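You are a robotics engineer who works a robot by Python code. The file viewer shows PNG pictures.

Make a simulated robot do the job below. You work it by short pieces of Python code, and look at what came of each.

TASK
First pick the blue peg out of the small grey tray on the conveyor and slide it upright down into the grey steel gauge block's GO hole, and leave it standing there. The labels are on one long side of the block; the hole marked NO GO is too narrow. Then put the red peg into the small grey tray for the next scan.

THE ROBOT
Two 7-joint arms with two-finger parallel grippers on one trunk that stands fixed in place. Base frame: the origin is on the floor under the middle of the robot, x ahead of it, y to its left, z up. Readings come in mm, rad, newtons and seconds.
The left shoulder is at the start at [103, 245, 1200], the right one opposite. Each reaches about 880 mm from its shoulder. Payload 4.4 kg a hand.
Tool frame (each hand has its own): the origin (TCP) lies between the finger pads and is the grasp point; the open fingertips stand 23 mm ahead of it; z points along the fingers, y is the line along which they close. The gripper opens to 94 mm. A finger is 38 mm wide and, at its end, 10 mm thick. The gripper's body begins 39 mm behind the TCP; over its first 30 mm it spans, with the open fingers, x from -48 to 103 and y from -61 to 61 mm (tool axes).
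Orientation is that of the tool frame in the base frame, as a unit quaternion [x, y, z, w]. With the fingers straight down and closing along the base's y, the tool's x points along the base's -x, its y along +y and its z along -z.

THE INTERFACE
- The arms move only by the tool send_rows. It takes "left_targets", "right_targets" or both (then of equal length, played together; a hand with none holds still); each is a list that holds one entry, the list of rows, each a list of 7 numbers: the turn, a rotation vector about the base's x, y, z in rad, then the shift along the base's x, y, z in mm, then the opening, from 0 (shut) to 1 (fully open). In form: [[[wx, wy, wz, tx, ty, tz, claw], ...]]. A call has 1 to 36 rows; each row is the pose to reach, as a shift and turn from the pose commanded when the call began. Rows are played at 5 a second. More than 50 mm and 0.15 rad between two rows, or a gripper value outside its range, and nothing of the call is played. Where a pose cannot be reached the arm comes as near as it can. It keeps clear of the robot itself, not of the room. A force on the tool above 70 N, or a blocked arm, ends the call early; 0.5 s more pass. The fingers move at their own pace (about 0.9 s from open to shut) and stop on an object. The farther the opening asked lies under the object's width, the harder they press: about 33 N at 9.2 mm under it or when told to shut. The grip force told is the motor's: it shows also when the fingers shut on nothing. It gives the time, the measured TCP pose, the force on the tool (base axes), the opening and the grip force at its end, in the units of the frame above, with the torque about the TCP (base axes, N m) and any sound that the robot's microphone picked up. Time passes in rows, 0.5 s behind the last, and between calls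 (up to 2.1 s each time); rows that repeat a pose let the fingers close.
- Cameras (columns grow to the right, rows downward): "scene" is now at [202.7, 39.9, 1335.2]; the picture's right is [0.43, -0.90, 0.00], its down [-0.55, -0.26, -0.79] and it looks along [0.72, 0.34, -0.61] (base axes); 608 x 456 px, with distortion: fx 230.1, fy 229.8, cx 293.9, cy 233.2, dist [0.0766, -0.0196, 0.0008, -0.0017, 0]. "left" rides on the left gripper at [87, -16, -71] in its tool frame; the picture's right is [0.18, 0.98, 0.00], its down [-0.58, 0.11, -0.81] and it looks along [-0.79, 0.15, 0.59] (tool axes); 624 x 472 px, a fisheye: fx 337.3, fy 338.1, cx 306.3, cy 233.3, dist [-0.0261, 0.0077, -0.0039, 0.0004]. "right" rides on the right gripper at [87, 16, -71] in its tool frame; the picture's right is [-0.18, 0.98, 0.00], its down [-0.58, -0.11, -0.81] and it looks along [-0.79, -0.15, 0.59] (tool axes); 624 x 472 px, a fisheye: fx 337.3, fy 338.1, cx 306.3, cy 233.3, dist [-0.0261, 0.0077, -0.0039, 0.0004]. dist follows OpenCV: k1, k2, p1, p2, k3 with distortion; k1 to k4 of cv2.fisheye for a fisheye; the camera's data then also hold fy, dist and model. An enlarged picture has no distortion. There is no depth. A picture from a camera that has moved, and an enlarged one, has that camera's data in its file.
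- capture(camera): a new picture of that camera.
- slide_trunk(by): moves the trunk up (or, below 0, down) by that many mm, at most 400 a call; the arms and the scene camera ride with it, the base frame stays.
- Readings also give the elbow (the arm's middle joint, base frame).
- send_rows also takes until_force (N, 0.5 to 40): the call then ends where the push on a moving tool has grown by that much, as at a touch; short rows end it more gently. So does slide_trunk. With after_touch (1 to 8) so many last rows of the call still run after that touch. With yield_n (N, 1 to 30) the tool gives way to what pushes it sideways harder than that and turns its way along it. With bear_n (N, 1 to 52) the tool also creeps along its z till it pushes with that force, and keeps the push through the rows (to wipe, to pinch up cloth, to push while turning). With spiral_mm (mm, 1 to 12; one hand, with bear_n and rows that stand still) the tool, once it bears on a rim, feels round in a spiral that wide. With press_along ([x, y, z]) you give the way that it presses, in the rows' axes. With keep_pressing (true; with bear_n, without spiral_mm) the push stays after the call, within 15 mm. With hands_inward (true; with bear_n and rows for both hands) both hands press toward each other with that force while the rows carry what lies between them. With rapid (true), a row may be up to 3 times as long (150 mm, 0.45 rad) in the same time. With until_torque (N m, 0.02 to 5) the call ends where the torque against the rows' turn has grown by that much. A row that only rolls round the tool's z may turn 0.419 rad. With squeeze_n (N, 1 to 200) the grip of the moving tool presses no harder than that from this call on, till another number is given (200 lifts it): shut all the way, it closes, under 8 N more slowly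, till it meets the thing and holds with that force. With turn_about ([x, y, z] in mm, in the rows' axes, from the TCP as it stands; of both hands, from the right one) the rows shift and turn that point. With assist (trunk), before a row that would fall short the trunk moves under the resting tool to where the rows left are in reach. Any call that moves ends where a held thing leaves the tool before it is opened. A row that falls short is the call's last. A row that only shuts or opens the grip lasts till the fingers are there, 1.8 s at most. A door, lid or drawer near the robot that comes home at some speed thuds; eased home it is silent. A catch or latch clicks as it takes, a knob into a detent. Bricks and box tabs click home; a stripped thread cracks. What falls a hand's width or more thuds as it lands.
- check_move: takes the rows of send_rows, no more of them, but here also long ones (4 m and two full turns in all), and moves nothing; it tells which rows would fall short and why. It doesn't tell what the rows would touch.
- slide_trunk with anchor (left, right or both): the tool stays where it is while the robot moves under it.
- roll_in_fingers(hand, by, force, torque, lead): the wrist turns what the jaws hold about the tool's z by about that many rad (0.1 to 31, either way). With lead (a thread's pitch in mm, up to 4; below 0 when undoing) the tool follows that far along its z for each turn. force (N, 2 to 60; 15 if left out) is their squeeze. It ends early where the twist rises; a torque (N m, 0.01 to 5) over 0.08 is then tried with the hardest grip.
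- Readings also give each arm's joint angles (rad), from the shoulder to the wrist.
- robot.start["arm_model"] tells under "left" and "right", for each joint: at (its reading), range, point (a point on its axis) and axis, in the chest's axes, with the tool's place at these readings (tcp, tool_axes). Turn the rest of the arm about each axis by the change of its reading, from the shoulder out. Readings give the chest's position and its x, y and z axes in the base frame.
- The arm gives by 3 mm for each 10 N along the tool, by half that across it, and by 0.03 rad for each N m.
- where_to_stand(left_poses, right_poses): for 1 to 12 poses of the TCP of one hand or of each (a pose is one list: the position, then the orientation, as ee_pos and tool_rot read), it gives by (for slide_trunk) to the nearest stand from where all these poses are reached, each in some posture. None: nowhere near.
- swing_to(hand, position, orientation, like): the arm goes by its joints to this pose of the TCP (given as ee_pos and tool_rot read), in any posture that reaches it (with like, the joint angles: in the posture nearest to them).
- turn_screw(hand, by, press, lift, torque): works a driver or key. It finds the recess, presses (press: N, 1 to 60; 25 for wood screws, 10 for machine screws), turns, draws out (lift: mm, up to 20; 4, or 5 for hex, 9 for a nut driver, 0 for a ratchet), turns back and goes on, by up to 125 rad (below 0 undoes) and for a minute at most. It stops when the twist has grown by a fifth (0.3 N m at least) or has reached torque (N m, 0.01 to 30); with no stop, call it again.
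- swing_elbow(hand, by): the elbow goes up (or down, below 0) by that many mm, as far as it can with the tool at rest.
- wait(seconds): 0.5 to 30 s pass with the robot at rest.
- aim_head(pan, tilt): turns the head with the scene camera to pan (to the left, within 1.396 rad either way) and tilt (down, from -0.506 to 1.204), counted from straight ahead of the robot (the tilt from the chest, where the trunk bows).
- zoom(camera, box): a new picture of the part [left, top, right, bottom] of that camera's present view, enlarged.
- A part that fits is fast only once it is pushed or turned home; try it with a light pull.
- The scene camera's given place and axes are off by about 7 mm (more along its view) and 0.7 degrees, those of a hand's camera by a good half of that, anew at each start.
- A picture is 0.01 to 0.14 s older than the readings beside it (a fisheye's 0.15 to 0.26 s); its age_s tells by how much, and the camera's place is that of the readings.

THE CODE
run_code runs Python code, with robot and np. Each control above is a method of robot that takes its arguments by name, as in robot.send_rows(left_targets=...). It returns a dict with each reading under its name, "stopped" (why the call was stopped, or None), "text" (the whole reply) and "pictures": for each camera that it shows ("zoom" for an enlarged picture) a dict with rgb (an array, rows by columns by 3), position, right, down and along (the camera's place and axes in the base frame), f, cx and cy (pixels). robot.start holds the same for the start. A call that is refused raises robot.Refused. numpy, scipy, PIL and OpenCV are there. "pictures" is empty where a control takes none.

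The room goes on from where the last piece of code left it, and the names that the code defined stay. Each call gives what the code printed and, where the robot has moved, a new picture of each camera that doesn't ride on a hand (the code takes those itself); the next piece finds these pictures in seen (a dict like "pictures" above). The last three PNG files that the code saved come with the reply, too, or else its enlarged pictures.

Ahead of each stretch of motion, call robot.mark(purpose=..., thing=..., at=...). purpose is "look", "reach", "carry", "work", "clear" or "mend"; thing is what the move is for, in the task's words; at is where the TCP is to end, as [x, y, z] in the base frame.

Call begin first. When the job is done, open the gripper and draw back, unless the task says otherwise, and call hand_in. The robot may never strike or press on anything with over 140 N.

Request:
begin()

```text
The code runs in /workdir/runs/start0.
clock: 0.0
left_ee_pos: [461.0, 438.7, 1115.9]
left_tool_rot: [0.001, 1.0, 0.0, 0.0]
left_force: [-0.4, -0.4, 0.8]
left_torque: [0.01, 0.0, 0.0]
left_width: 94.0
left_finger_force: 0.1
left_joint angles: [0.25, 1.792, 0.03, 2.101, 1.801, -1.534, 0.597]
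left_elbow: [157.8, 609.8, 1283.3]
right_ee_pos: [513.7, -62.7, 1130.3]
right_tool_rot: [-0.001, 1.0, -0.001, 0.0]
right_force: [1.2, -1.5, -0.2]
right_torque: [0.02, -0.01, -0.02]
right_width: 94.2
right_finger_force: 0.0
right_joint angles: [1.496, 0.801, -0.901, 2.026, 1.62, -1.861, 1.52]
right_elbow: [463.7, -391.6, 1192.5]
trunk travel left (down, up): [-212.0, 176.0]
chest position: [77.7, -0.8, 1202.8]
chest axes: [[0.9827, -0.0002, -0.1852], [0.0002, 1.0, 0.0], [0.1852, 0.0, 0.9827]]
head pan, tilt: [0.443, 0.654]
at 0 s; pictures: scene
```

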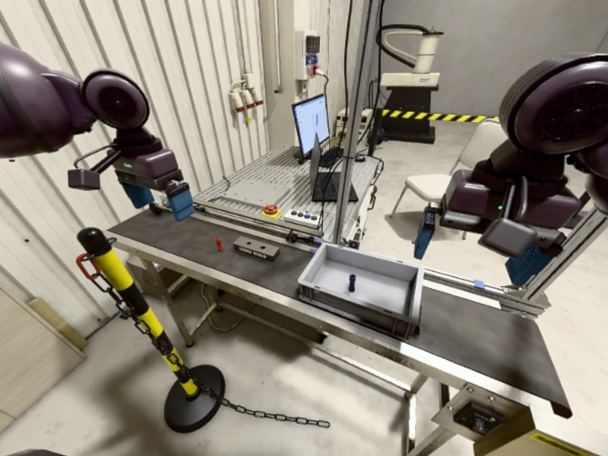

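```python
from PIL import Image
import cv2, json
def save(p,name):
    Image.fromarray(np.asarray(p['rgb']).astype(np.uint8)).save(name)
def info(p):
    return {k:(np.round(v,4).tolist() if isinstance(v,(np.ndarray,list)) else v) for k,v in p.items() if k!='rgb'}
print(robot.start.keys())
print(info(robot.start['pictures']['scene']))
z1=robot.zoom(camera='scene',box=[205,215,305,290])
print(z1['text']); print(info(z1['pictures']['zoom']), z1['pictures']['zoom']['rgb'].shape)
save(z1['pictures']['zoom'],'z1.png')
cl=robot.capture(camera='left'); cr=robot.capture(camera='right')
print(info(cl['pictures']['left'])); print(info(cr['pictures']['right']))
save(cl['pictures']['left'],'l.png'); save(cr['pictures']['right'],'r.png')
```

```text
dict_keys(['stopped', 'text', 'clock', 'left_ee_pos', 'left_tool_rot', 'left_force', 'left_torque', 'left_width', 'left_finger_force', 'left_joint angles', 'left_elbow', 'right_ee_pos', 'right_tool_rot', 'right_force', 'right_torque', 'right_width', 'right_finger_force', 'right_joint angles', 'right_elbow', 'trunk travel left (down, up)', 'chest position', 'chest axes', 'head pan, tilt', 'pictures', 'arm_model'])
{'position': [202.7, 39.9, 1335.2], 'right': [0.4284, -0.9036, 0.0], 'down': [-0.5501, -0.2608, -0.7933], 'along': [0.7168, 0.3399, -0.6088], 'f': 230.1, 'cx': 293.9, 'cy': 233.2, 'fy': 229.8, 'dist': [0.0766, -0.0196, 0.0008, -0.0017, 0.0], 'model': 'radial', 'age_s': 0.082}
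6.08 times; it has an f, cx and cy of its own
{'position': [202.7, 39.9, 1335.2], 'right': [0.4284, -0.9036, 0.0], 'down': [-0.5501, -0.2608, -0.7933], 'along': [0.7168, 0.3399, -0.6088], 'f': 1398.5, 'cx': 536.9, 'cy': 110.6, 'age_s': 0.082} (454, 608, 3)
{'position': [375.3, 422.3, 1186.8], 'right': [-0.1824, 0.9832, -0.0008], 'down': [0.5814, 0.1085, 0.8063], 'along': [0.7929, 0.1467, -0.5915], 'f': 337.3, 'cx': 306.3, 'cy': 233.3, 'fy': 338.1, 'dist': [-0.0261, 0.0077, -0.0039, 0.0004], 'model': 'fisheye', 'age_s': 0.205}
{'position': [427.3, -48.4, 1200.0], 'right': [0.184, 0.9829, -0.0004], 'down': [0.5818, -0.1086, 0.806], 'along': [0.7922, -0.1485, -0.5919], 'f': 337.3, 'cx': 306.3, 'cy': 233.3, 'fy': 338.1, 'dist': [-0.0261, 0.0077, -0.0039, 0.0004], 'model': 'fisheye', 'age_s': 0.238}
at 0 s; pictures: z1.png, l.png, r.png
```

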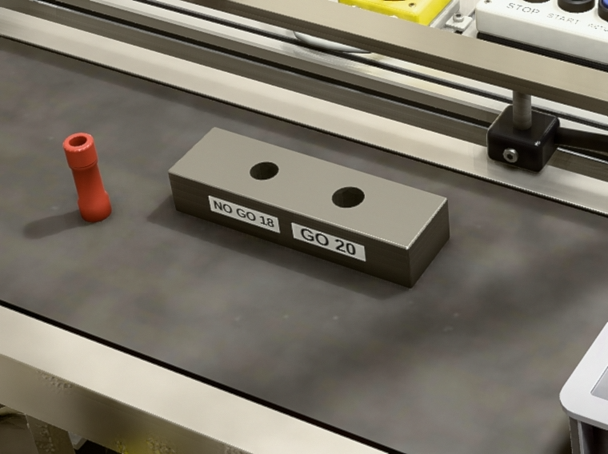

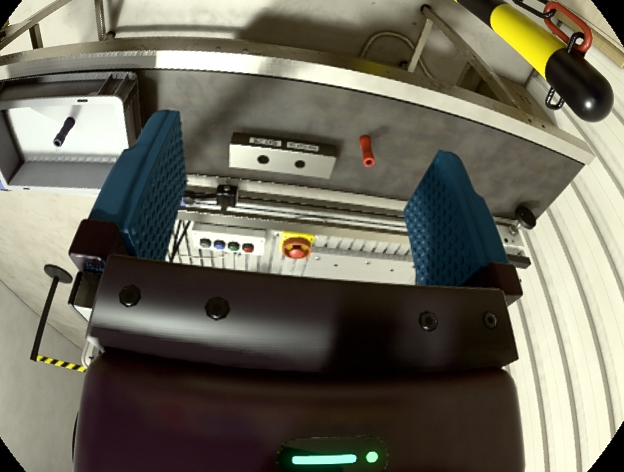

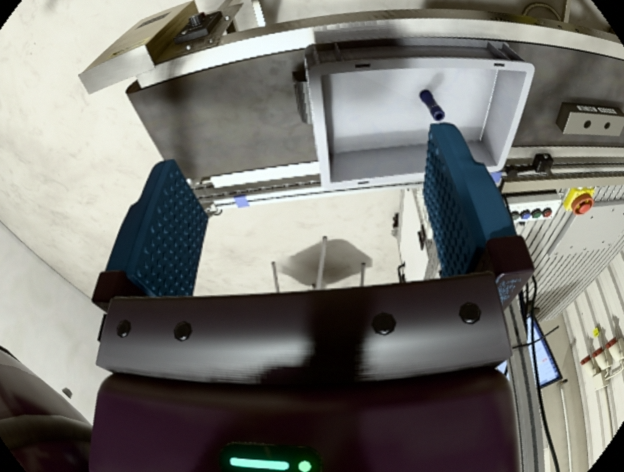

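```python
P={}
def Z(name,cam,box):
    r=robot.zoom(camera=cam,box=box); p=r['pictures']['zoom']; P[name]=p; save(p,name+'.png'); print(name,info(p),p['rgb'].shape); return p
P['s_blk']=z1['pictures']['zoom']; P['l0']=cl['pictures']['left']; P['r0']=cr['pictures']['right']; P['s0']=robot.start['pictures']['scene']
Z('s_blue','scene',[320,255,390,310])
Z('r_blue','right',[390,70,480,140])
Z('l_blue','left',[20,95,110,165])
```

```text
s_blue {'position': [202.7, 39.9, 1335.2], 'right': [0.4284, -0.9036, 0.0], 'down': [-0.5501, -0.2608, -0.7933], 'along': [0.7168, 0.3399, -0.6088], 'f': 1912.9, 'cx': -198.8, 'cy': -179.0, 'age_s': 0.082} (454, 608, 3)
r_blue {'position': [427.3, -48.4, 1200.0], 'right': [0.184, 0.9829, -0.0004], 'down': [0.5818, -0.1086, 0.806], 'along': [0.7922, -0.1485, -0.5919], 'f': 1680.7, 'cx': -439.4, 'cy': 1054.5, 'age_s': 0.238} (624, 624, 3)
l_blue {'position': [375.3, 422.3, 1186.8], 'right': [-0.1824, 0.9832, -0.0008], 'down': [0.5814, 0.1085, 0.8063], 'along': [0.7929, 0.1467, -0.5915], 'f': 1015.0, 'cx': 1310.9, 'cy': 746.9, 'age_s': 0.205} (624, 624, 3)
at 0 s; pictures: s_blue.png, r_blue.png, l_blue.png
```

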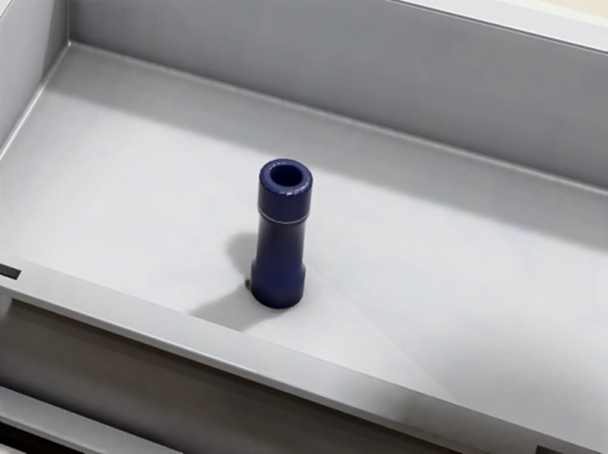

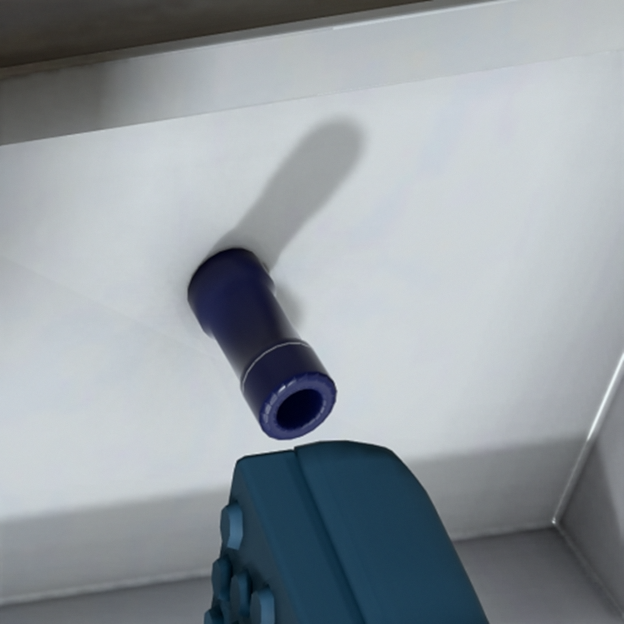

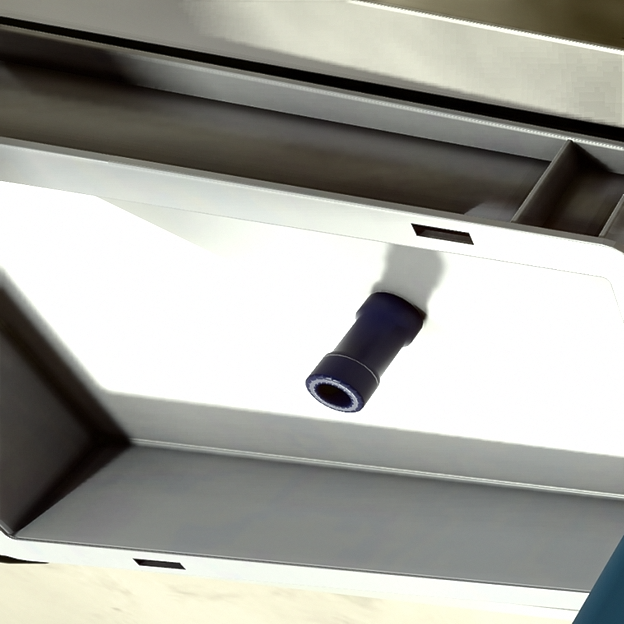

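```python
Z('l_blk','left',[220,110,390,200])
Z('r_blk','right',[535,80,624,150])
Z('s_tray','scene',[285,230,435,345])
```

```text
l_blk {'position': [375.3, 422.3, 1186.8], 'right': [-0.1824, 0.9832, -0.0008], 'down': [0.5814, 0.1085, 0.8063], 'along': [0.7929, 0.1467, -0.5915], 'f': 1149.5, 'cx': 316.7, 'cy': 594.6, 'age_s': 0.205} (624, 624, 3)
r_blk {'position': [427.3, -48.4, 1200.0], 'right': [0.184, 0.9829, -0.0004], 'down': [0.5818, -0.1086, 0.806], 'along': [0.7922, -0.1485, -0.5919], 'f': 767.4, 'cx': -646.1, 'cy': 734.9, 'age_s': 0.238} (624, 624, 3)
s_tray {'position': [202.7, 39.9, 1335.2], 'right': [0.4284, -0.9036, 0.0], 'down': [-0.5501, -0.2608, -0.7933], 'along': [0.7168, 0.3399, -0.6088], 'f': 923.9, 'cx': 44.5, 'cy': 12.9, 'age_s': 0.082} (454, 608, 3)
at 0 s; pictures: l_blk.png, r_blk.png, s_tray.png
```

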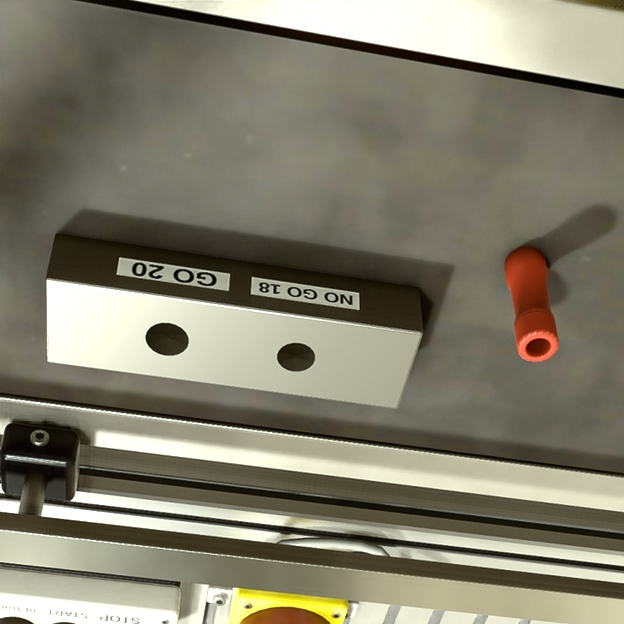

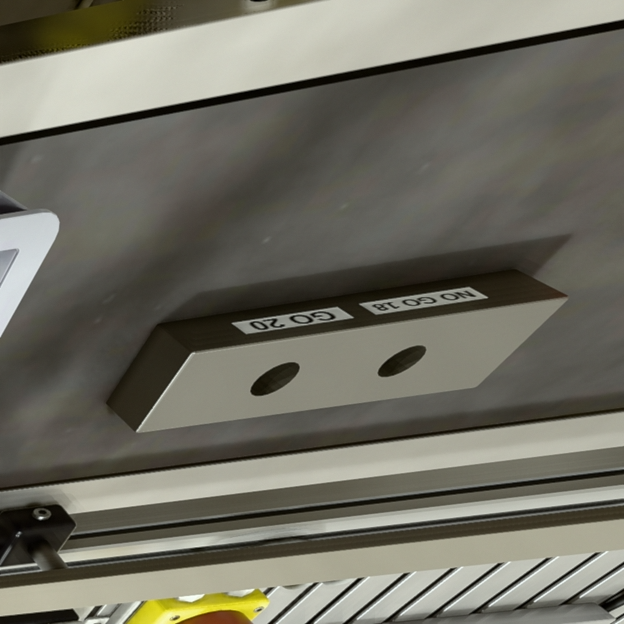

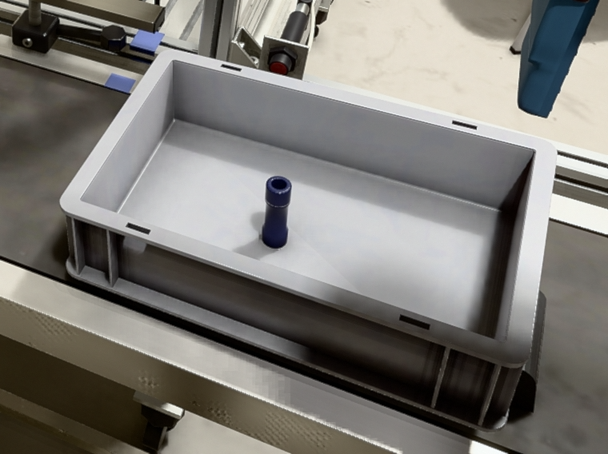

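```python
def ray(p,u,v):
    if p.get('model')=='fisheye':
        K=np.array([[p['f'],0,p['cx']],[0,p['fy'],p['cy']],[0,0,1]])
        x,y=cv2.fisheye.undistortPoints(np.array([[[u,v]]],float),K,np.array(p['dist']))[0,0]
    elif 'dist' in p:
        K=np.array([[p['f'],0,p['cx']],[0,p['fy'],p['cy']],[0,0,1]])
        x,y=cv2.undistortPoints(np.array([[[u,v]]],float),K,np.array(p['dist']))[0,0]
    else:
        x=(u-p['cx'])/p['f']; y=(v-p['cy'])/p['f']
    d=np.array(p['along'])+x*np.array(p['right'])+y*np.array(p['down'])
    return np.array(p['position'],float), d/np.linalg.norm(d)
def tri(obs):
    A=np.zeros((3,3));b=np.zeros(3);R=[]
    for n,u,v in obs:
        o,d=ray(P[n],u,v); M=np.eye(3)-np.outer(d,d); A+=M;b+=M@o;R.append((o,M))
    X=np.linalg.solve(A,b)
    return np.round(X,1),[round(float(np.linalg.norm(M@(X-o))),1) for o,M in R]
def onz(n,u,v,z):
    o,d=ray(P[n],u,v); return o+d*(z-o[2])/d[2]
def proj(n,X):
    p=P[n]; q=np.array(X,float)-np.array(p['position']); c=np.array([q@np.array(p['right']),q@np.array(p['down']),q@np.array(p['along'])])
    return np.array([p['cx']+p['f']*c[0]/c[2],p['cy']+p['f']*c[1]/c[2]])
print('blue top',tri([('s_blue',286,175),('r_blue',298,407),('l_blue',335,394)]), tri([('r_blue',298,407),('l_blue',335,394)]))
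print('blue bot',tri([('s_blue',277,288),('r_blue',229,282),('l_blue',396,312)]), tri([('r_blue',229,282),('l_blue',396,312)]))
print('GO',tri([('s_blk',348,197),('r_blk',275,379),('l_blk',167,339)]),tri([('r_blk',275,379),('l_blk',167,339)]))
print('NOGO',tri([('s_blk',264,171),('r_blk',402,361),('l_blk',296,357)]),tri([('r_blk',402,361),('l_blk',296,357)]))
print('c near right',tri([('s_blk',408,247),('r_blk',191,352),('l_blk',46,279)]))
print('c far right',tri([('s_blk',448,197),('r_blk',137,432),('l_blk',48,361)]))
print('c near left',tri([('s_blk',168,172),('r_blk',569,296),('l_blk',422,331)]))
print('c far left',tri([('s_blk',215,127),('r_blk',477,387),('l_blk',397,407)]))
print('c near right bot',tri([('s_blk',411,287),('r_blk',160,324),('l_blk',56,233)]))
print('red top',tri([('s_blk',78,141),('l_blk',538,346)]))
print('red bot',tri([('s_blk',96,211),('l_blk',526,265)]))
print(robot.start['arm_model'])
```

```text
blue top (array([687.6,  82.2, 832.5]), [2.6, 3.2, 0.7]) (array([688.1,  82.6, 834. ]), [1.9, 1.9])
blue bot (array([686.4,  77.7, 776.4]), [3.4, 4.0, 0.6]) (array([686.6,  79. , 778.8]), [2.1, 2.1])
GO (array([743.6, 420.8, 775.6]), [6.9, 8.0, 1.9]) (array([745.8, 419.8, 778.4]), [4.7, 4.7])
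NOGO (array([743.9, 481.9, 775.2]), [7.8, 8.8, 2.0]) (array([746.3, 480.6, 778.3]), [5.1, 5.1])
c near right (array([719.4, 365.4, 775. ]), [5.7, 6.7, 1.7])
c far right (array([768.6, 365.8, 774.9]), [5.4, 6.9, 1.8])
c near left (array([719.1, 537.1, 774. ]), [8.3, 9.7, 2.4])
c far left (array([768.7, 537.1, 774.5]), [8.1, 9.9, 2.6])
c near right bot (array([718.1, 365.5, 744.5]), [6.1, 7.6, 1.8])
red top (array([687.8, 578.6, 802.4]), [3.6, 3.6])
red bot (array([691. , 581.3, 742. ]), [4.0, 4.0])
{'left': {'at': [0.25011, 1.79298, 0.03054, 2.10103, 1.80048, -1.53327, 0.59603], 'range': [[-1.15192, 2.96706], [-0.40143, 2.56563], [-2.56563, 2.56563], [0.03491, 2.51327], [-2.86234, 2.86234], [-2.00713, 2.00713], [-3.00197, 3.00197]], 'point': [[20.0, 170.8, 0.0], [25.4, 244.6, 0.6], [27.6, 354.1, 25.7], [63.1, 607.0, 92.4], [169.6, 570.2, 115.6], [362.1, 438.3, 142.9], [372.3, 438.3, 88.9]], 'axis': [[0.0, -0.9553, -0.2955], [0.9689, -0.0732, 0.2365], [-0.0192, -0.9747, -0.2227], [0.2763, 0.2089, -0.9381], [-0.8192, 0.5616, -0.1162], [-0.5523, -0.8271, -0.1042], [-0.1852, -0.0002, 0.9827]], 'slides': [False, False, False, False, False, False, False], 'tcp': [392.1, 438.3, -16.3], 'tool_axes': [[-0.9827, 0.0008, -0.1852], [0.0007, 1.0, 0.0003], [0.1852, 0.0002, -0.9827]]}, 'right': {'at': [1.4961, 0.80163, -0.90024, 2.02633, 1.62001, -1.86104, 1.51983], 'range': [[-1.15192, 2.96706], [-0.40143, 2.56563], [-2.56563, 2.56563], [0.03491, 2.51327], [-2.86234, 2.86234], [-2.00713, 2.00713], [-3.00197, 3.00197]], 'point': [[20.0, -170.8, 0.0], [41.8, -238.8, 19.3], [140.0, -292.6, 28.3], [382.5, -391.7, 60.6], [412.7, -287.9, 100.0], [411.3, -63.0, 168.2], [421.5, -63.0, 114.1]], 'axis': [[0.0, -0.9553, 0.2955], [-0.0746, -0.2947, -0.9527], [0.8743, -0.4788, 0.0796], [-0.2395, -0.283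, 0.9287], [-0.0056, 0.957, 0.2901], [0.9815, -0.0503, 0.1848], [0.185, -0.0001, -0.9827]], 'slides': [False, False, False, False, False, False, False], 'tcp': [441.3, -63.0, 9.0], 'tool_axes': [[-0.9827, -0.0007, -0.185], [-0.0006, 1.0, -0.0002], [0.185, -0.0001, -0.9827]]}}
at 0 s; pictures: none, as the robot has not moved
```

```python
Z('r_tray','right',[290,25,550,205])
Z('l_tray','left',[0,60,160,200])
Z('l_red','left',[340,125,395,180])
```

```text
r_tray {'position': [427.3, -48.4, 1200.0], 'right': [0.184, 0.9829, -0.0004], 'down': [0.5818, -0.1086, 0.806], 'along': [0.7922, -0.1485, -0.5919], 'f': 535.5, 'cx': 30.0, 'cy': 587.6, 'age_s': 0.238} (624, 624, 3)
l_tray {'position': [375.3, 422.3, 1186.8], 'right': [-0.1824, 0.9832, -0.0008], 'down': [0.5814, 0.1085, 0.8063], 'along': [0.7929, 0.1467, -0.5915], 'f': 556.5, 'cx': 883.9, 'cy': 590.9, 'age_s': 0.205} (624, 624, 3)
l_red {'position': [375.3, 422.3, 1186.8], 'right': [-0.1824, 0.9832, -0.0008], 'down': [0.5814, 0.1085, 0.8063], 'along': [0.7929, 0.1467, -0.5915], 'f': 2327.8, 'cx': -132.3, 'cy': 895.3, 'age_s': 0.205} (624, 624, 3)
at 0 s; pictures: r_tray.png, l_tray.png, l_red.png
```

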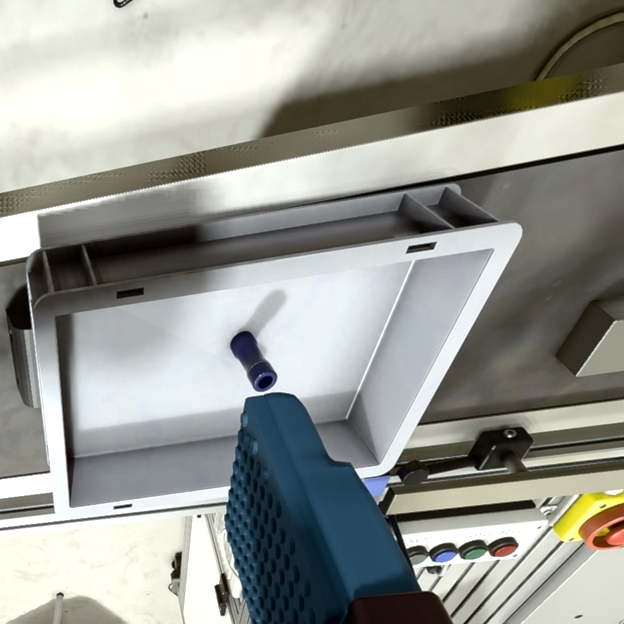

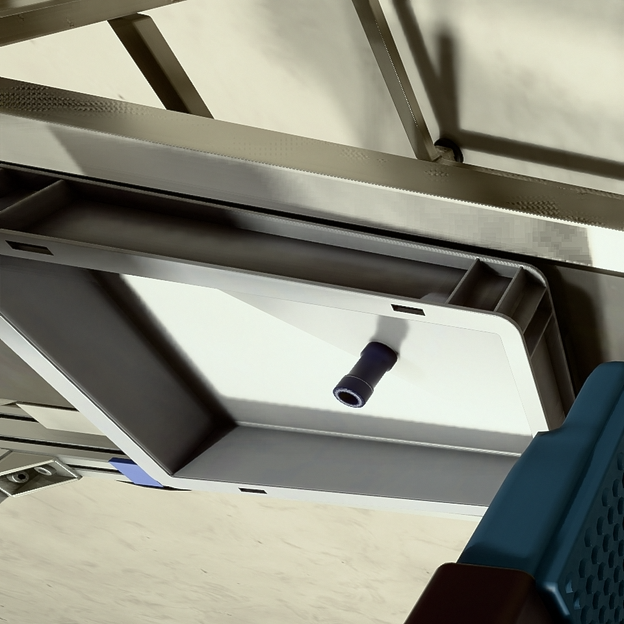

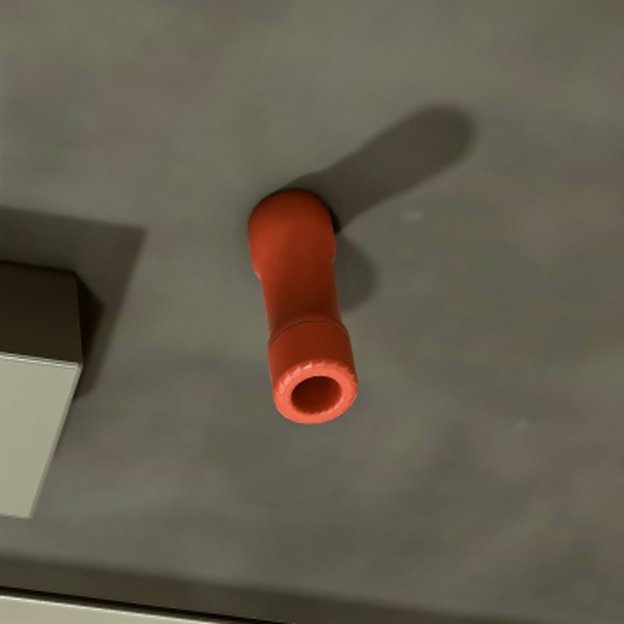

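```python
from scipy.optimize import least_squares
from scipy.spatial.transform import Rotation as Rot
OBS={
'blue_top':[('s_blue',286,175),('r_blue',298,407),('l_blue',335,394)],
'GO':[('s_blk',348,197),('r_blk',275,379),('l_blk',167,339)],
'NOGO':[('s_blk',264,171),('r_blk',402,361),('l_blk',296,357)],
'b_nr':[('s_blk',408,247),('r_blk',191,352),('l_blk',46,279)],
'b_fr':[('s_blk',448,197),('r_blk',137,432),('l_blk',48,361)],
'b_nl':[('s_blk',168,172),('r_blk',569,296),('l_blk',422,331)],
'b_fl':[('s_blk',215,127),('r_blk',477,387),('l_blk',397,407)],
'b_nrb':[('s_blk',411,287),('r_blk',160,324),('l_blk',56,233)],
'red_top':[('s_blk',78,141),('l_red',316,393)],
'slot_nl':[('s_tray',138,229),('r_tray',421,247),('l_tray',408,310)],
'slot_nr':[('s_tray',415,322),('r_tray',130,293),('l_tray',30,248)],
'slot_fr':[('s_tray',465,125),('r_tray',122,507),('l_tray',253,491)],
'fl_fr':[('s_tray',501,210),('l_tray',238,424)],
'fl_fl':[('s_tray',175,120),('r_tray',347,419)],
'rim_fr':[('s_tray',535,149),('l_tray',172,475),('r_tray',70,507)],
'rim_nl':[('s_tray',81,199),('r_tray',494,249),('l_tray',497,333)],
'rim_nr':[('s_tray',503,340),('r_tray',55,316)],
}
def camR(p): return np.array([p['right'],p['down'],p['along']],float).T
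CAMI={'s':0,'l':1,'r':2}
SIG=[(7,0.012),(4,0.007),(4,0.007)]
def corrected(n,c):
    p=P[n]; k=CAMI[n[0]]; R=camR(p); d=c[6*k:6*k+6]
    return np.array(p['position'])+R@d[:3], R@Rot.from_rotvec(d[3:]).as_matrix()
def projc(n,X,c):
    o,R=corrected(n,c); q=R.T@(np.array(X,float)-o); p=P[n]
    return np.array([p['cx']+p['f']*q[0]/q[2],p['cy']+p['f']*q[1]/q[2]])
def rayc(n,u,v,c):
    o,R=corrected(n,c); p=P[n]; d=R@np.array([(u-p['cx'])/p['f'],(v-p['cy'])/p['f'],1]); return o,d/np.linalg.norm(d)
def onzc(n,u,v,z,c):
    o,d=rayc(n,u,v,c); return o+d*(z-o[2])/d[2]
def BA(OBS,extra=None):
    keys=list(OBS); X0=np.array([tri(OBS[k])[0] for k in keys])
    def res(x):
        c=x[:18]; X=dict(zip(keys,x[18:].reshape(-1,3))); r=[]
        for k in keys:
            for n,u,v in OBS[k]: r+=list((projc(n,X[k],c)-[u,v])/1.0)
        for k in range(3):
            r+=list(c[6*k:6*k+3]/(SIG[k][0]/1.5))+list(c[6*k+3:6*k+6]/(SIG[k][1]/1.5))
        top=[X[k][2] for k in ['GO','NOGO','b_nr','b_fr','b_nl','b_fl']]; r+=list((top-np.mean(top))/0.4)
        top=[X[k][2] for k in ['slot_nl','slot_nr','slot_fr','rim_fr','rim_nl','rim_nr']]; r+=list((top-np.mean(top))/0.5)
        if extra: r+=extra(X,c)
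        return np.array(r)
    s=least_squares(res,np.r_[np.zeros(18),X0.ravel()],loss='soft_l1',x_scale='jac')
    return s.x[:18],dict(zip(keys,s.x[18:].reshape(-1,3))),s
C,X,s=BA(OBS)
np.set_printoptions(precision=3,suppress=True,linewidth=150)
print(C.reshape(3,6), s.cost)
cov=np.linalg.inv(s.jac.T@s.jac); sd=np.sqrt(np.diag(cov))[18:].reshape(-1,3)
for i,k in enumerate(X): print(k,np.round(X[k],1),np.round(sd[i],1),[np.round(projc(n,X[k],C)-[u,v],1).tolist() for n,u,v in OBS[k]])
```

```text
[[-3.433  0.853  1.36   0.009 -0.001  0.028]
 [-0.253 -0.598 -0.085 -0.015  0.037  0.023]
 [-0.454  1.247  0.023  0.009 -0.    -0.001]] 50.696016288539525
blue_top [705.   91.6 808.4] [6.  2.6 4.2] [[-0.4, -0.5], [-0.3, -0.2], [-0.1, -0.1]]
GO [762.2 443.6 758.6] [6.7 4.6 5. ] [[0.7, -0.2], [-0.2, -0.1], [0.7, -0.5]]
NOGO [763.2 507.7 758.7] [6.8 5.2 5. ] [[0.4, -0.2], [-0.4, 0.1], [0.9, -0.8]]
b_nr [735.7 385.4 758.4] [6.4 3.9 5. ] [[1.3, 0.7], [1.5, 0.7], [-0.0, -0.0]]
b_fr [787.1 385.9 758.1] [7.1 4.2 5. ] [[-0.5, -0.1], [1.0, 0.5], [-2.0, 0.2]]
b_nl [737.4 565.3 758.6] [6.6 5.7 5.1] [[0.0, 0.4], [-0.2, -0.2], [0.2, 0.3]]
b_fl [790.1 566.1 758.5] [7.3 6.  5.1] [[-1.1, -0.3], [-0.2, -0.1], [-0.4, 0.1]]
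b_nrb [735.3 386.9 725.3] [6.6 4.1 5.1] [[-0.0, -0.1], [-0.0, -0.1], [0.0, -0.0]]
red_top [713.6 611.8 786.9] [6.8 6.5 5.6] [[-0.4, 1.0], [-0.1, 0.3]]
slot_nl [616.9 171.9 818.1] [4.9 2.6 4.1] [[0.3, -2.6], [0.4, 0.3], [-0.2, -1.1]]
slot_nr [611.4 -15.  820.1] [5.7 2.8 4.4] [[-0.3, 0.7], [-1.5, 2.0], [1.1, -4.2]]
slot_fr [814.4 -29.1 818.2] [7.9 3.1 4.3] [[-0.0, -0.4], [-0.0, -1.4], [-0.2, 0.7]]
fl_fr [807.7 -74.2 745.6] [8.6 3.5 5.5] [[-0.0, 0.0], [-0.0, 0.0]]
fl_fl [809.7 202.7 742. ] [8.4 3.7 6.5] [[-0.1, -0.9], [-0.4, -0.8]]
rim_fr [805.5 -79.9 818.5] [8.1 3.3 4.3] [[0.2, 1.2], [0.4, 2.1], [-0.1, -0.9]]
rim_nl [626.7 219.6 816.7] [4.9 2.8 4.2] [[0.4, -1.3], [0.8, -1.0], [-1.3, 1.4]]
rim_nr [618.5 -66.7 818.4] [5.4 3.  4.3] [[-0.2, 4.1], [0.4, 1.8]]
at 0 s; pictures: none, as the robot has not moved
```

```python
def BA(OBS,extra=None,spx=2.0):
    keys=list(OBS); X0=np.array([tri(OBS[k])[0] for k in keys])
    def res(x):
        c=x[:18]; X=dict(zip(keys,x[18:].reshape(-1,3))); r=[]
        for k in keys:
            for n,u,v in OBS[k]: r+=list((projc(n,X[k],c)-[u,v])/spx)
        for k in range(3):
            r+=list(c[6*k:6*k+3]/(SIG[k][0]/1.5))+list(c[6*k+3:6*k+6]/(SIG[k][1]/1.5))
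        top=[X[k][2] for k in ['GO','NOGO','b_nr','b_fr','b_nl','b_fl']]; r+=list((top-np.mean(top))/0.5)
        if extra: r+=extra(X,c)
        return np.array(r)
    s=least_squares(res,np.r_[np.zeros(18),X0.ravel()],x_scale='jac')
    return s.x[:18],dict(zip(keys,s.x[18:].reshape(-1,3))),s
C,X,s=BA(OBS)
print(C.reshape(3,6), s.cost)
cov=np.linalg.inv(s.jac.T@s.jac); sd=np.sqrt(np.diag(cov))[18:].reshape(-1,3)
for i,k in enumerate(X): print(k,np.round(X[k],1),np.round(sd[i],1),[np.round(projc(n,X[k],C)-[u,v],1).tolist() for n,u,v in OBS[k]])
q=[0,1,0,0]
print(robot.where_to_stand(left_poses=[[690,85,830]+q,[690,85,930]+q,[746,425,810]+q,[746,425,900]+q,[690,585,795]+q,[690,585,900]+q])['text'])
```

```text
[[ 1.08  -0.397  4.864  0.005  0.003  0.013]
 [ 0.847  0.793 -0.597 -0.003 -0.001  0.004]
 [-1.287 -0.68  -0.709  0.002  0.002 -0.01 ]] 8.412244841574383
blue_top [687.4  81.7 832.1] [3.8 2.4 4.4] [[0.1, 0.6], [0.3, 0.7], [-0.0, -0.5]]
GO [744.6 420.4 775.3] [4.7 3.6 5.2] [[0.4, -0.1], [-0.5, -0.2], [0.7, -0.4]]
NOGO [744.8 481.4 775.3] [4.8 4.  5.2] [[0.4, -0.5], [-0.4, -0.3], [0.6, -0.5]]
b_nr [719.9 364.7 775.2] [4.4 3.1 5.1] [[0.8, 0.9], [1.0, 0.9], [-0.1, -0.0]]
b_fr [768.9 365.2 775.2] [4.9 3.2 5.2] [[-0.8, 0.5], [-0.1, 0.4], [-0.3, 0.3]]
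b_nl [719.6 535.8 775.1] [4.7 4.5 5.2] [[0.5, -0.5], [0.5, -0.5], [-0.6, 0.5]]
b_fl [769.2 536.1 775.2] [5.1 4.6 5.2] [[-0.4, -0.4], [-0.5, -1.1], [-0.1, 0.7]]
b_nrb [718.7 365.1 744.4] [4.4 3.2 5.4] [[-0.4, 0.0], [-0.3, -0.5], [-0.1, 0.5]]
red_top [697.1 581.6 801. ] [5.5 5.3 6.3] [[0.1, -0.2], [0.0, -0.1]]
slot_nl [606.2 159.  834.9] [3.1 2.4 4.2] [[0.4, -1.1], [-0.1, -0.1], [0.2, -0.9]]
slot_nr [595.5 -19.1 850.3] [3.3 2.7 4.6] [[-0.5, -0.8], [-0.7, 0.2], [0.0, -0.7]]
slot_fr [785.9 -31.4 849.2] [5.3 3.1 5.1] [[-0.1, -0.3], [-0.2, 0.2], [0.0, -0.5]]
fl_fr [776.5 -74.3 784.6] [5.6 3.7 6. ] [[-0.0, 0.1], [-0.0, 0.2]]
fl_fl [787.5 187.6 766.9] [8.1 4.1 8.8] [[-0.1, -0.7], [-0.4, -0.6]]
rim_fr [774.5 -78.1 852.9] [5.3 3.4 5.2] [[-0.6, 1.0], [-0.2, 0.8], [-0.3, 0.6]]
rim_nl [616.7 205.8 831.1] [3.2 2.4 4.2] [[-0.1, 0.2], [-0.2, -0.9], [-0.1, 1.2]]
rim_nr [598.8 -66.6 856.1] [4.9 3.  7.3] [[0.3, 0.3], [0.4, 0.2]]
by: -200.0
at 0 s; pictures: scene
```

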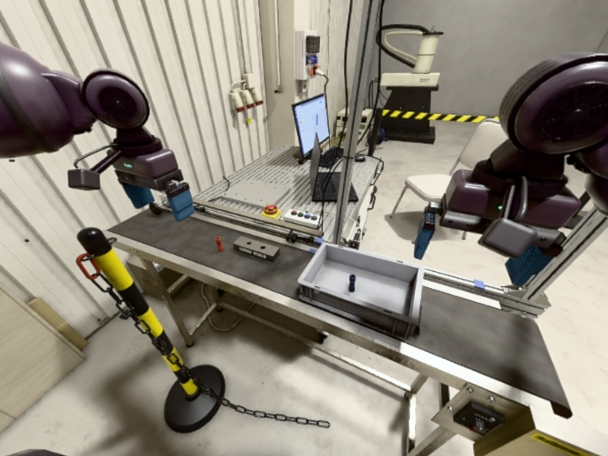

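```python
Z('s_end','scene',[375,285,445,350])
Z('r_end','right',[275,40,355,135])
Z('s_lend','scene',[285,260,355,325])
```

```text
s_end {'position': [202.7, 39.9, 1335.2], 'right': [0.4284, -0.9036, 0.0], 'down': [-0.5501, -0.2608, -0.7933], 'along': [0.7168, 0.3399, -0.6088], 'f': 1641.7, 'cx': -503.2, 'cy': -359.2, 'age_s': 0.082} (454, 608, 3)
r_end {'position': [427.3, -48.4, 1200.0], 'right': [0.184, 0.9829, -0.0004], 'down': [0.5818, -0.1086, 0.806], 'along': [0.7922, -0.1485, -0.5919], 'f': 1752.4, 'cx': 259.4, 'cy': 1149.2, 'age_s': 0.238} (624, 624, 3)
s_lend {'position': [202.7, 39.9, 1335.2], 'right': [0.4284, -0.9036, 0.0], 'down': [-0.5501, -0.2608, -0.7933], 'along': [0.7168, 0.3399, -0.6088], 'f': 1631.6, 'cx': 119.8, 'cy': -189.5, 'age_s': 0.082} (454, 608, 3)
at 0 s; pictures: s_end.png, r_end.png, s_lend.png
```

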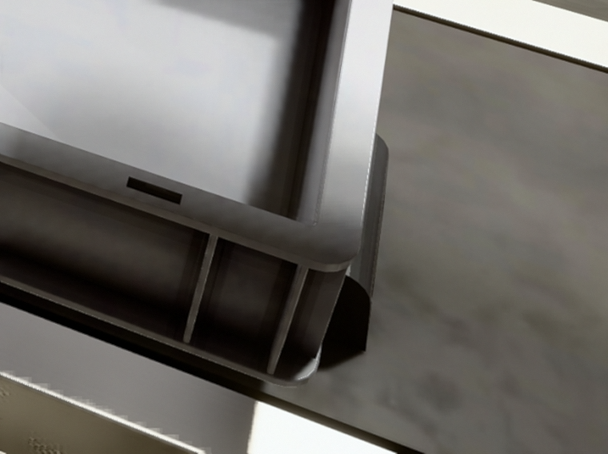

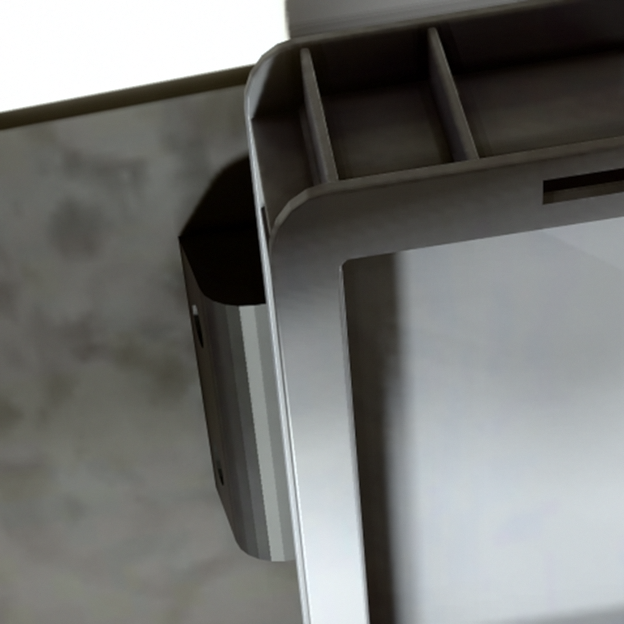

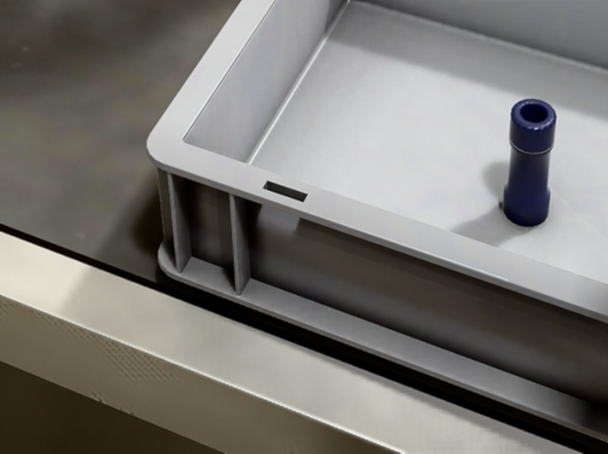

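```python
print('post top',tri([('s0',91,237),('l0',594,100)]))
st=robot.start
p0=np.array(st['left_ee_pos'])
for T in [[687,82,930],[687,82,832],[745,420,880],[745,420,803],[695,581,880],[695,581,795],[690,100,900]]:
    r=robot.check_move(left_targets=[[[0,0,0]+(np.array(T)-p0).tolist()+[1]]])
    print(T,r['text'])
for T in [[687,82,832],[745,420,803],[695,581,795]]:
    print(T,robot.where_to_stand(left_poses=[T+q])['text'])
```

```text
post top (array([422. , 728.1, 944.7]), [0.7, 0.7])
[687, 82, 930] every row is in reach
[687, 82, 832] every row is in reach
[745, 420, 880] every row is in reach
[745, 420, 803] every row is in reach
[695, 581, 880] every row is in reach
[695, 581, 795] every row is in reach
[690, 100, 900] every row is in reach
[687, 82, 832] by: -100.0
[745, 420, 803] by: -200.0
[695, 581, 795] by: -200.0
at 0 s; pictures: scene
```

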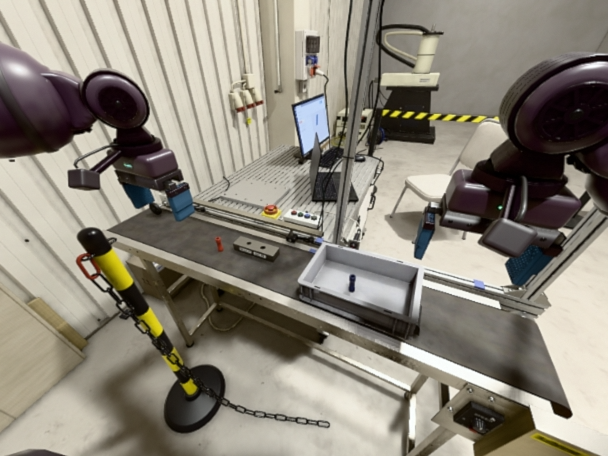

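```python
for T in [[755,420,795],[770,420,790],[790,420,780],[820,420,780],[710,590,785],[730,600,780],[750,620,770],[720,60,800],[760,40,780]]:
    r=robot.check_move(left_targets=[[[0,0,0]+(np.array(T)-p0).tolist()+[1]]])
    print(T,r['text'])
am=st['arm_model']['left']
CP=np.array(st['chest position']); CA=np.array(st['chest axes']).T
pts=[CP+CA@np.array(p) for p in am['point']]
print(np.round(pts,1)); print(CP+CA@np.array(am['tcp']))
print(np.linalg.norm(pts[3]-pts[1]),np.linalg.norm(pts[5]-pts[3]))
for T in [[687,82,832],[745,420,803],[695,581,795]]:
    w=np.array(T)+[0,0,162]; print(np.linalg.norm(w-pts[1]))
```

```text
[755, 420, 795] every row is in reach
[770, 420, 790] every row is in reach
[790, 420, 780] left hand would fall short: row 1 (row 1: the arm is stretched; short by 22.0 mm and 0.0 rad; the last pose is in reach with the trunk moved by -100.0 mm; with assist the robot looks for a place from which the rows are in reach)
[820, 420, 780] left hand would fall short: row 1 (row 1: the arm is stretched; short by 53.0 mm and 0.0 rad; the last pose is in reach with the trunk moved by -100.0 mm; with assist the robot looks for a place from which the rows are in reach)
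[710, 590, 785] left hand would fall short: row 1 (row 1: the arm is stretched; short by 12.0 mm and 0.0 rad; the last pose is in reach with the trunk moved by -100.0 mm; with assist the robot looks for a place from which the rows are in reach)
[730, 600, 780] left hand would fall short: row 1 (row 1: the arm is stretched; short by 37.0 mm and 0.0 rad; the last pose is in reach with the trunk moved by -100.0 mm; with assist the robot looks for a place from which the rows are in reach)
[750, 620, 770] left hand would fall short: row 1 (row 1: the arm is stretched; short by 69.0 mm and 0.0 rad; the last pose is in reach with the trunk moved by -150.0 mm; with assist the robot looks for a place from which the rows are in reach)
[720, 60, 800] every row is in reach
[760, 40, 780] every row is in reach
[[  97.4  170.  1199.1]
 [ 102.8  243.8 1198.7]
 [ 109.7  353.3 1222.9]
 [ 156.9  606.2 1281.9]
 [ 265.9  569.4 1285. ]
 [ 460.1  437.4 1276.2]
 [ 460.1  437.4 1221.2]]
[ 460.086  437.422 1114.165]
375.7454575053981 347.00217448337145
639.7963069915943
705.727651378407
723.0460457813751
at 0 s; pictures: scene
```

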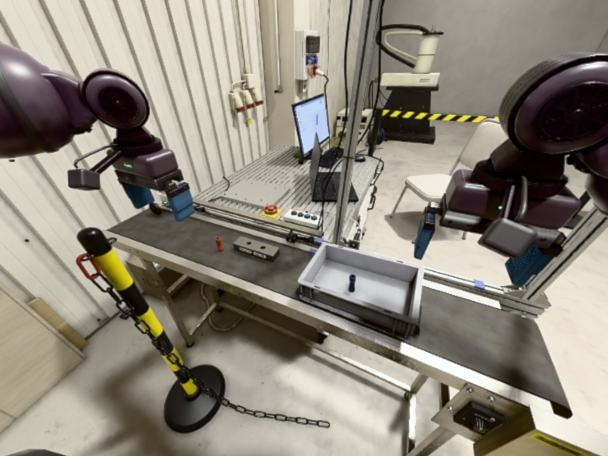

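```python
Q=np.array([X[k] for k in ['slot_nl','slot_nr','slot_fr','rim_fr','rim_nl','rim_nr']])
u_,s_,vt=np.linalg.svd(Q-Q.mean(0)); nrm=vt[2]*np.sign(vt[2,2]); print('tray normal',nrm,np.degrees(np.arccos(nrm[2])))
robot.mark(purpose='reach',thing='blue peg',at=[687,82,832])
r=robot.slide_trunk(by=-150)
print(r['text'])
last=r
Z('l1_blk','left',[190,130,430,270])
c=robot.capture(camera='left'); P['l1']=c['pictures']['left']; save(P['l1'],'l1.png')
c=robot.capture(camera='right'); P['r1']=c['pictures']['right']; save(P['r1'],'r1.png')
```

```text
tray normal [0.017 0.088 0.996] 5.159841370441377
clock: 2.4
left_ee_pos: [459.2, 438.0, 966.7]
left_tool_rot: [0.001, 1.0, -0.001, 0.002]
left_force: [0.1, -0.5, -0.3]
left_torque: [-0.02, -0.01, 0.01]
left_width: 94.0
left_finger_force: 0.0
left_joint angles: [0.073, 1.356, 1.049, 2.382, 1.747, -1.99, 0.698]
left_elbow: [199.0, 619.3, 982.9]
right_ee_pos: [514.3, -63.5, 982.8]
right_tool_rot: [0.0, 1.0, 0.001, 0.002]
right_force: [-0.4, 1.0, 0.7]
right_torque: [0.0, -0.02, 0.03]
right_width: 94.2
right_finger_force: 0.0
right_joint angles: [1.948, 0.881, -0.787, 2.363, 1.761, -1.953, 1.916]
right_elbow: [591.5, -376.3, 1008.6]
trunk travel left (down, up): [-62.0, 326.0]
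chest position: [194.6, 0.2, 1052.3]
chest axes: [[0.7733, 0.0001, -0.634], [-0.0001, 1.0, 0.0001], [0.634, -0.0001, 0.7733]]
head pan, tilt: [0.443, 0.654]
l1_blk {'position': [373.5, 421.9, 1037.7], 'right': [-0.1815, 0.9833, -0.0023], 'down': [0.5787, 0.1088, 0.8083], 'along': [0.7951, 0.1454, -0.5887], 'f': 806.8, 'cx': 301.2, 'cy': 400.0, 'age_s': 0.198} (624, 624, 3)
at 2 s; pictures: scene, l1_blk.png, l1.png, r1.png
```

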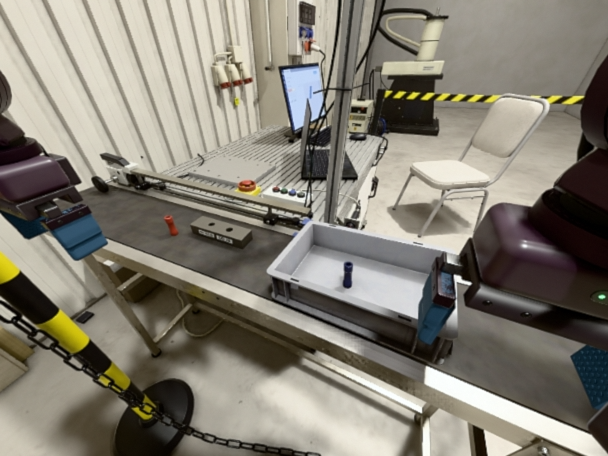

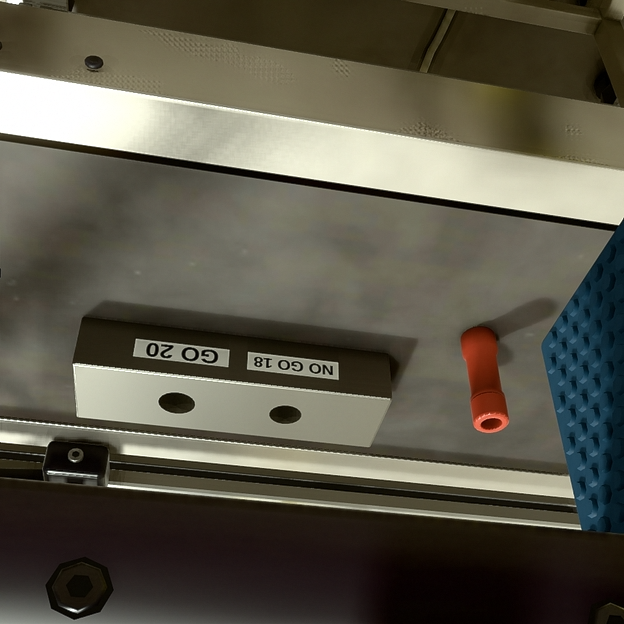

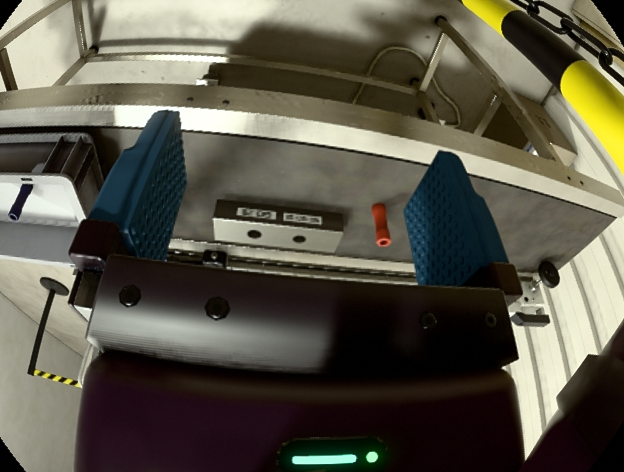

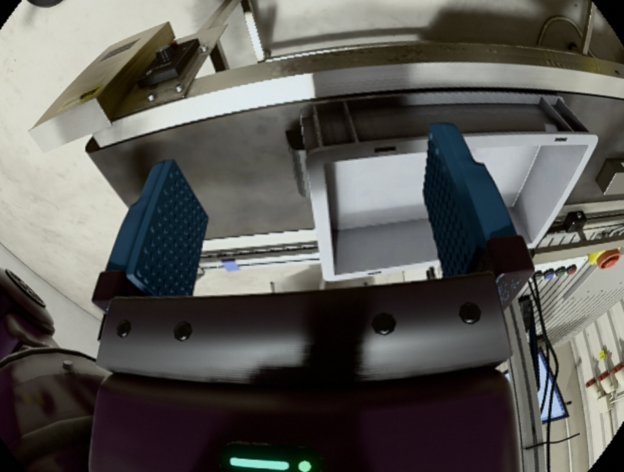

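```python
Z('s1_blue','scene',[318,250,378,300])
Z('s1_blk','scene',[155,195,260,265])
Z('l1_blue','left',[0,170,50,230])
```

```text
s1_blue {'position': [348.4, 39.8, 1155.6], 'right': [0.4287, -0.9034, 0.0], 'down': [-0.5498, -0.2609, -0.7935], 'along': [0.7169, 0.3402, -0.6085], 'f': 2103.3, 'cx': -186.7, 'cy': -152.3, 'age_s': 0.075} (454, 608, 3)
s1_blk {'position': [348.4, 39.8, 1155.6], 'right': [0.4287, -0.9034, 0.0], 'down': [-0.5498, -0.2609, -0.7935], 'along': [0.7169, 0.3402, -0.6085], 'f': 1378.8, 'cx': 810.2, 'cy': 246.1, 'age_s': 0.075} (454, 608, 3)
l1_blue {'position': [373.5, 421.9, 1037.7], 'right': [-0.1815, 0.9833, -0.0023], 'down': [0.5787, 0.1088, 0.8083], 'along': [0.7951, 0.1454, -0.5887], 'f': 1611.0, 'cx': 2186.4, 'cy': 547.2, 'age_s': 0.198} (624, 624, 3)
at 2 s; pictures: s1_blue.png, s1_blk.png, l1_blue.png
```

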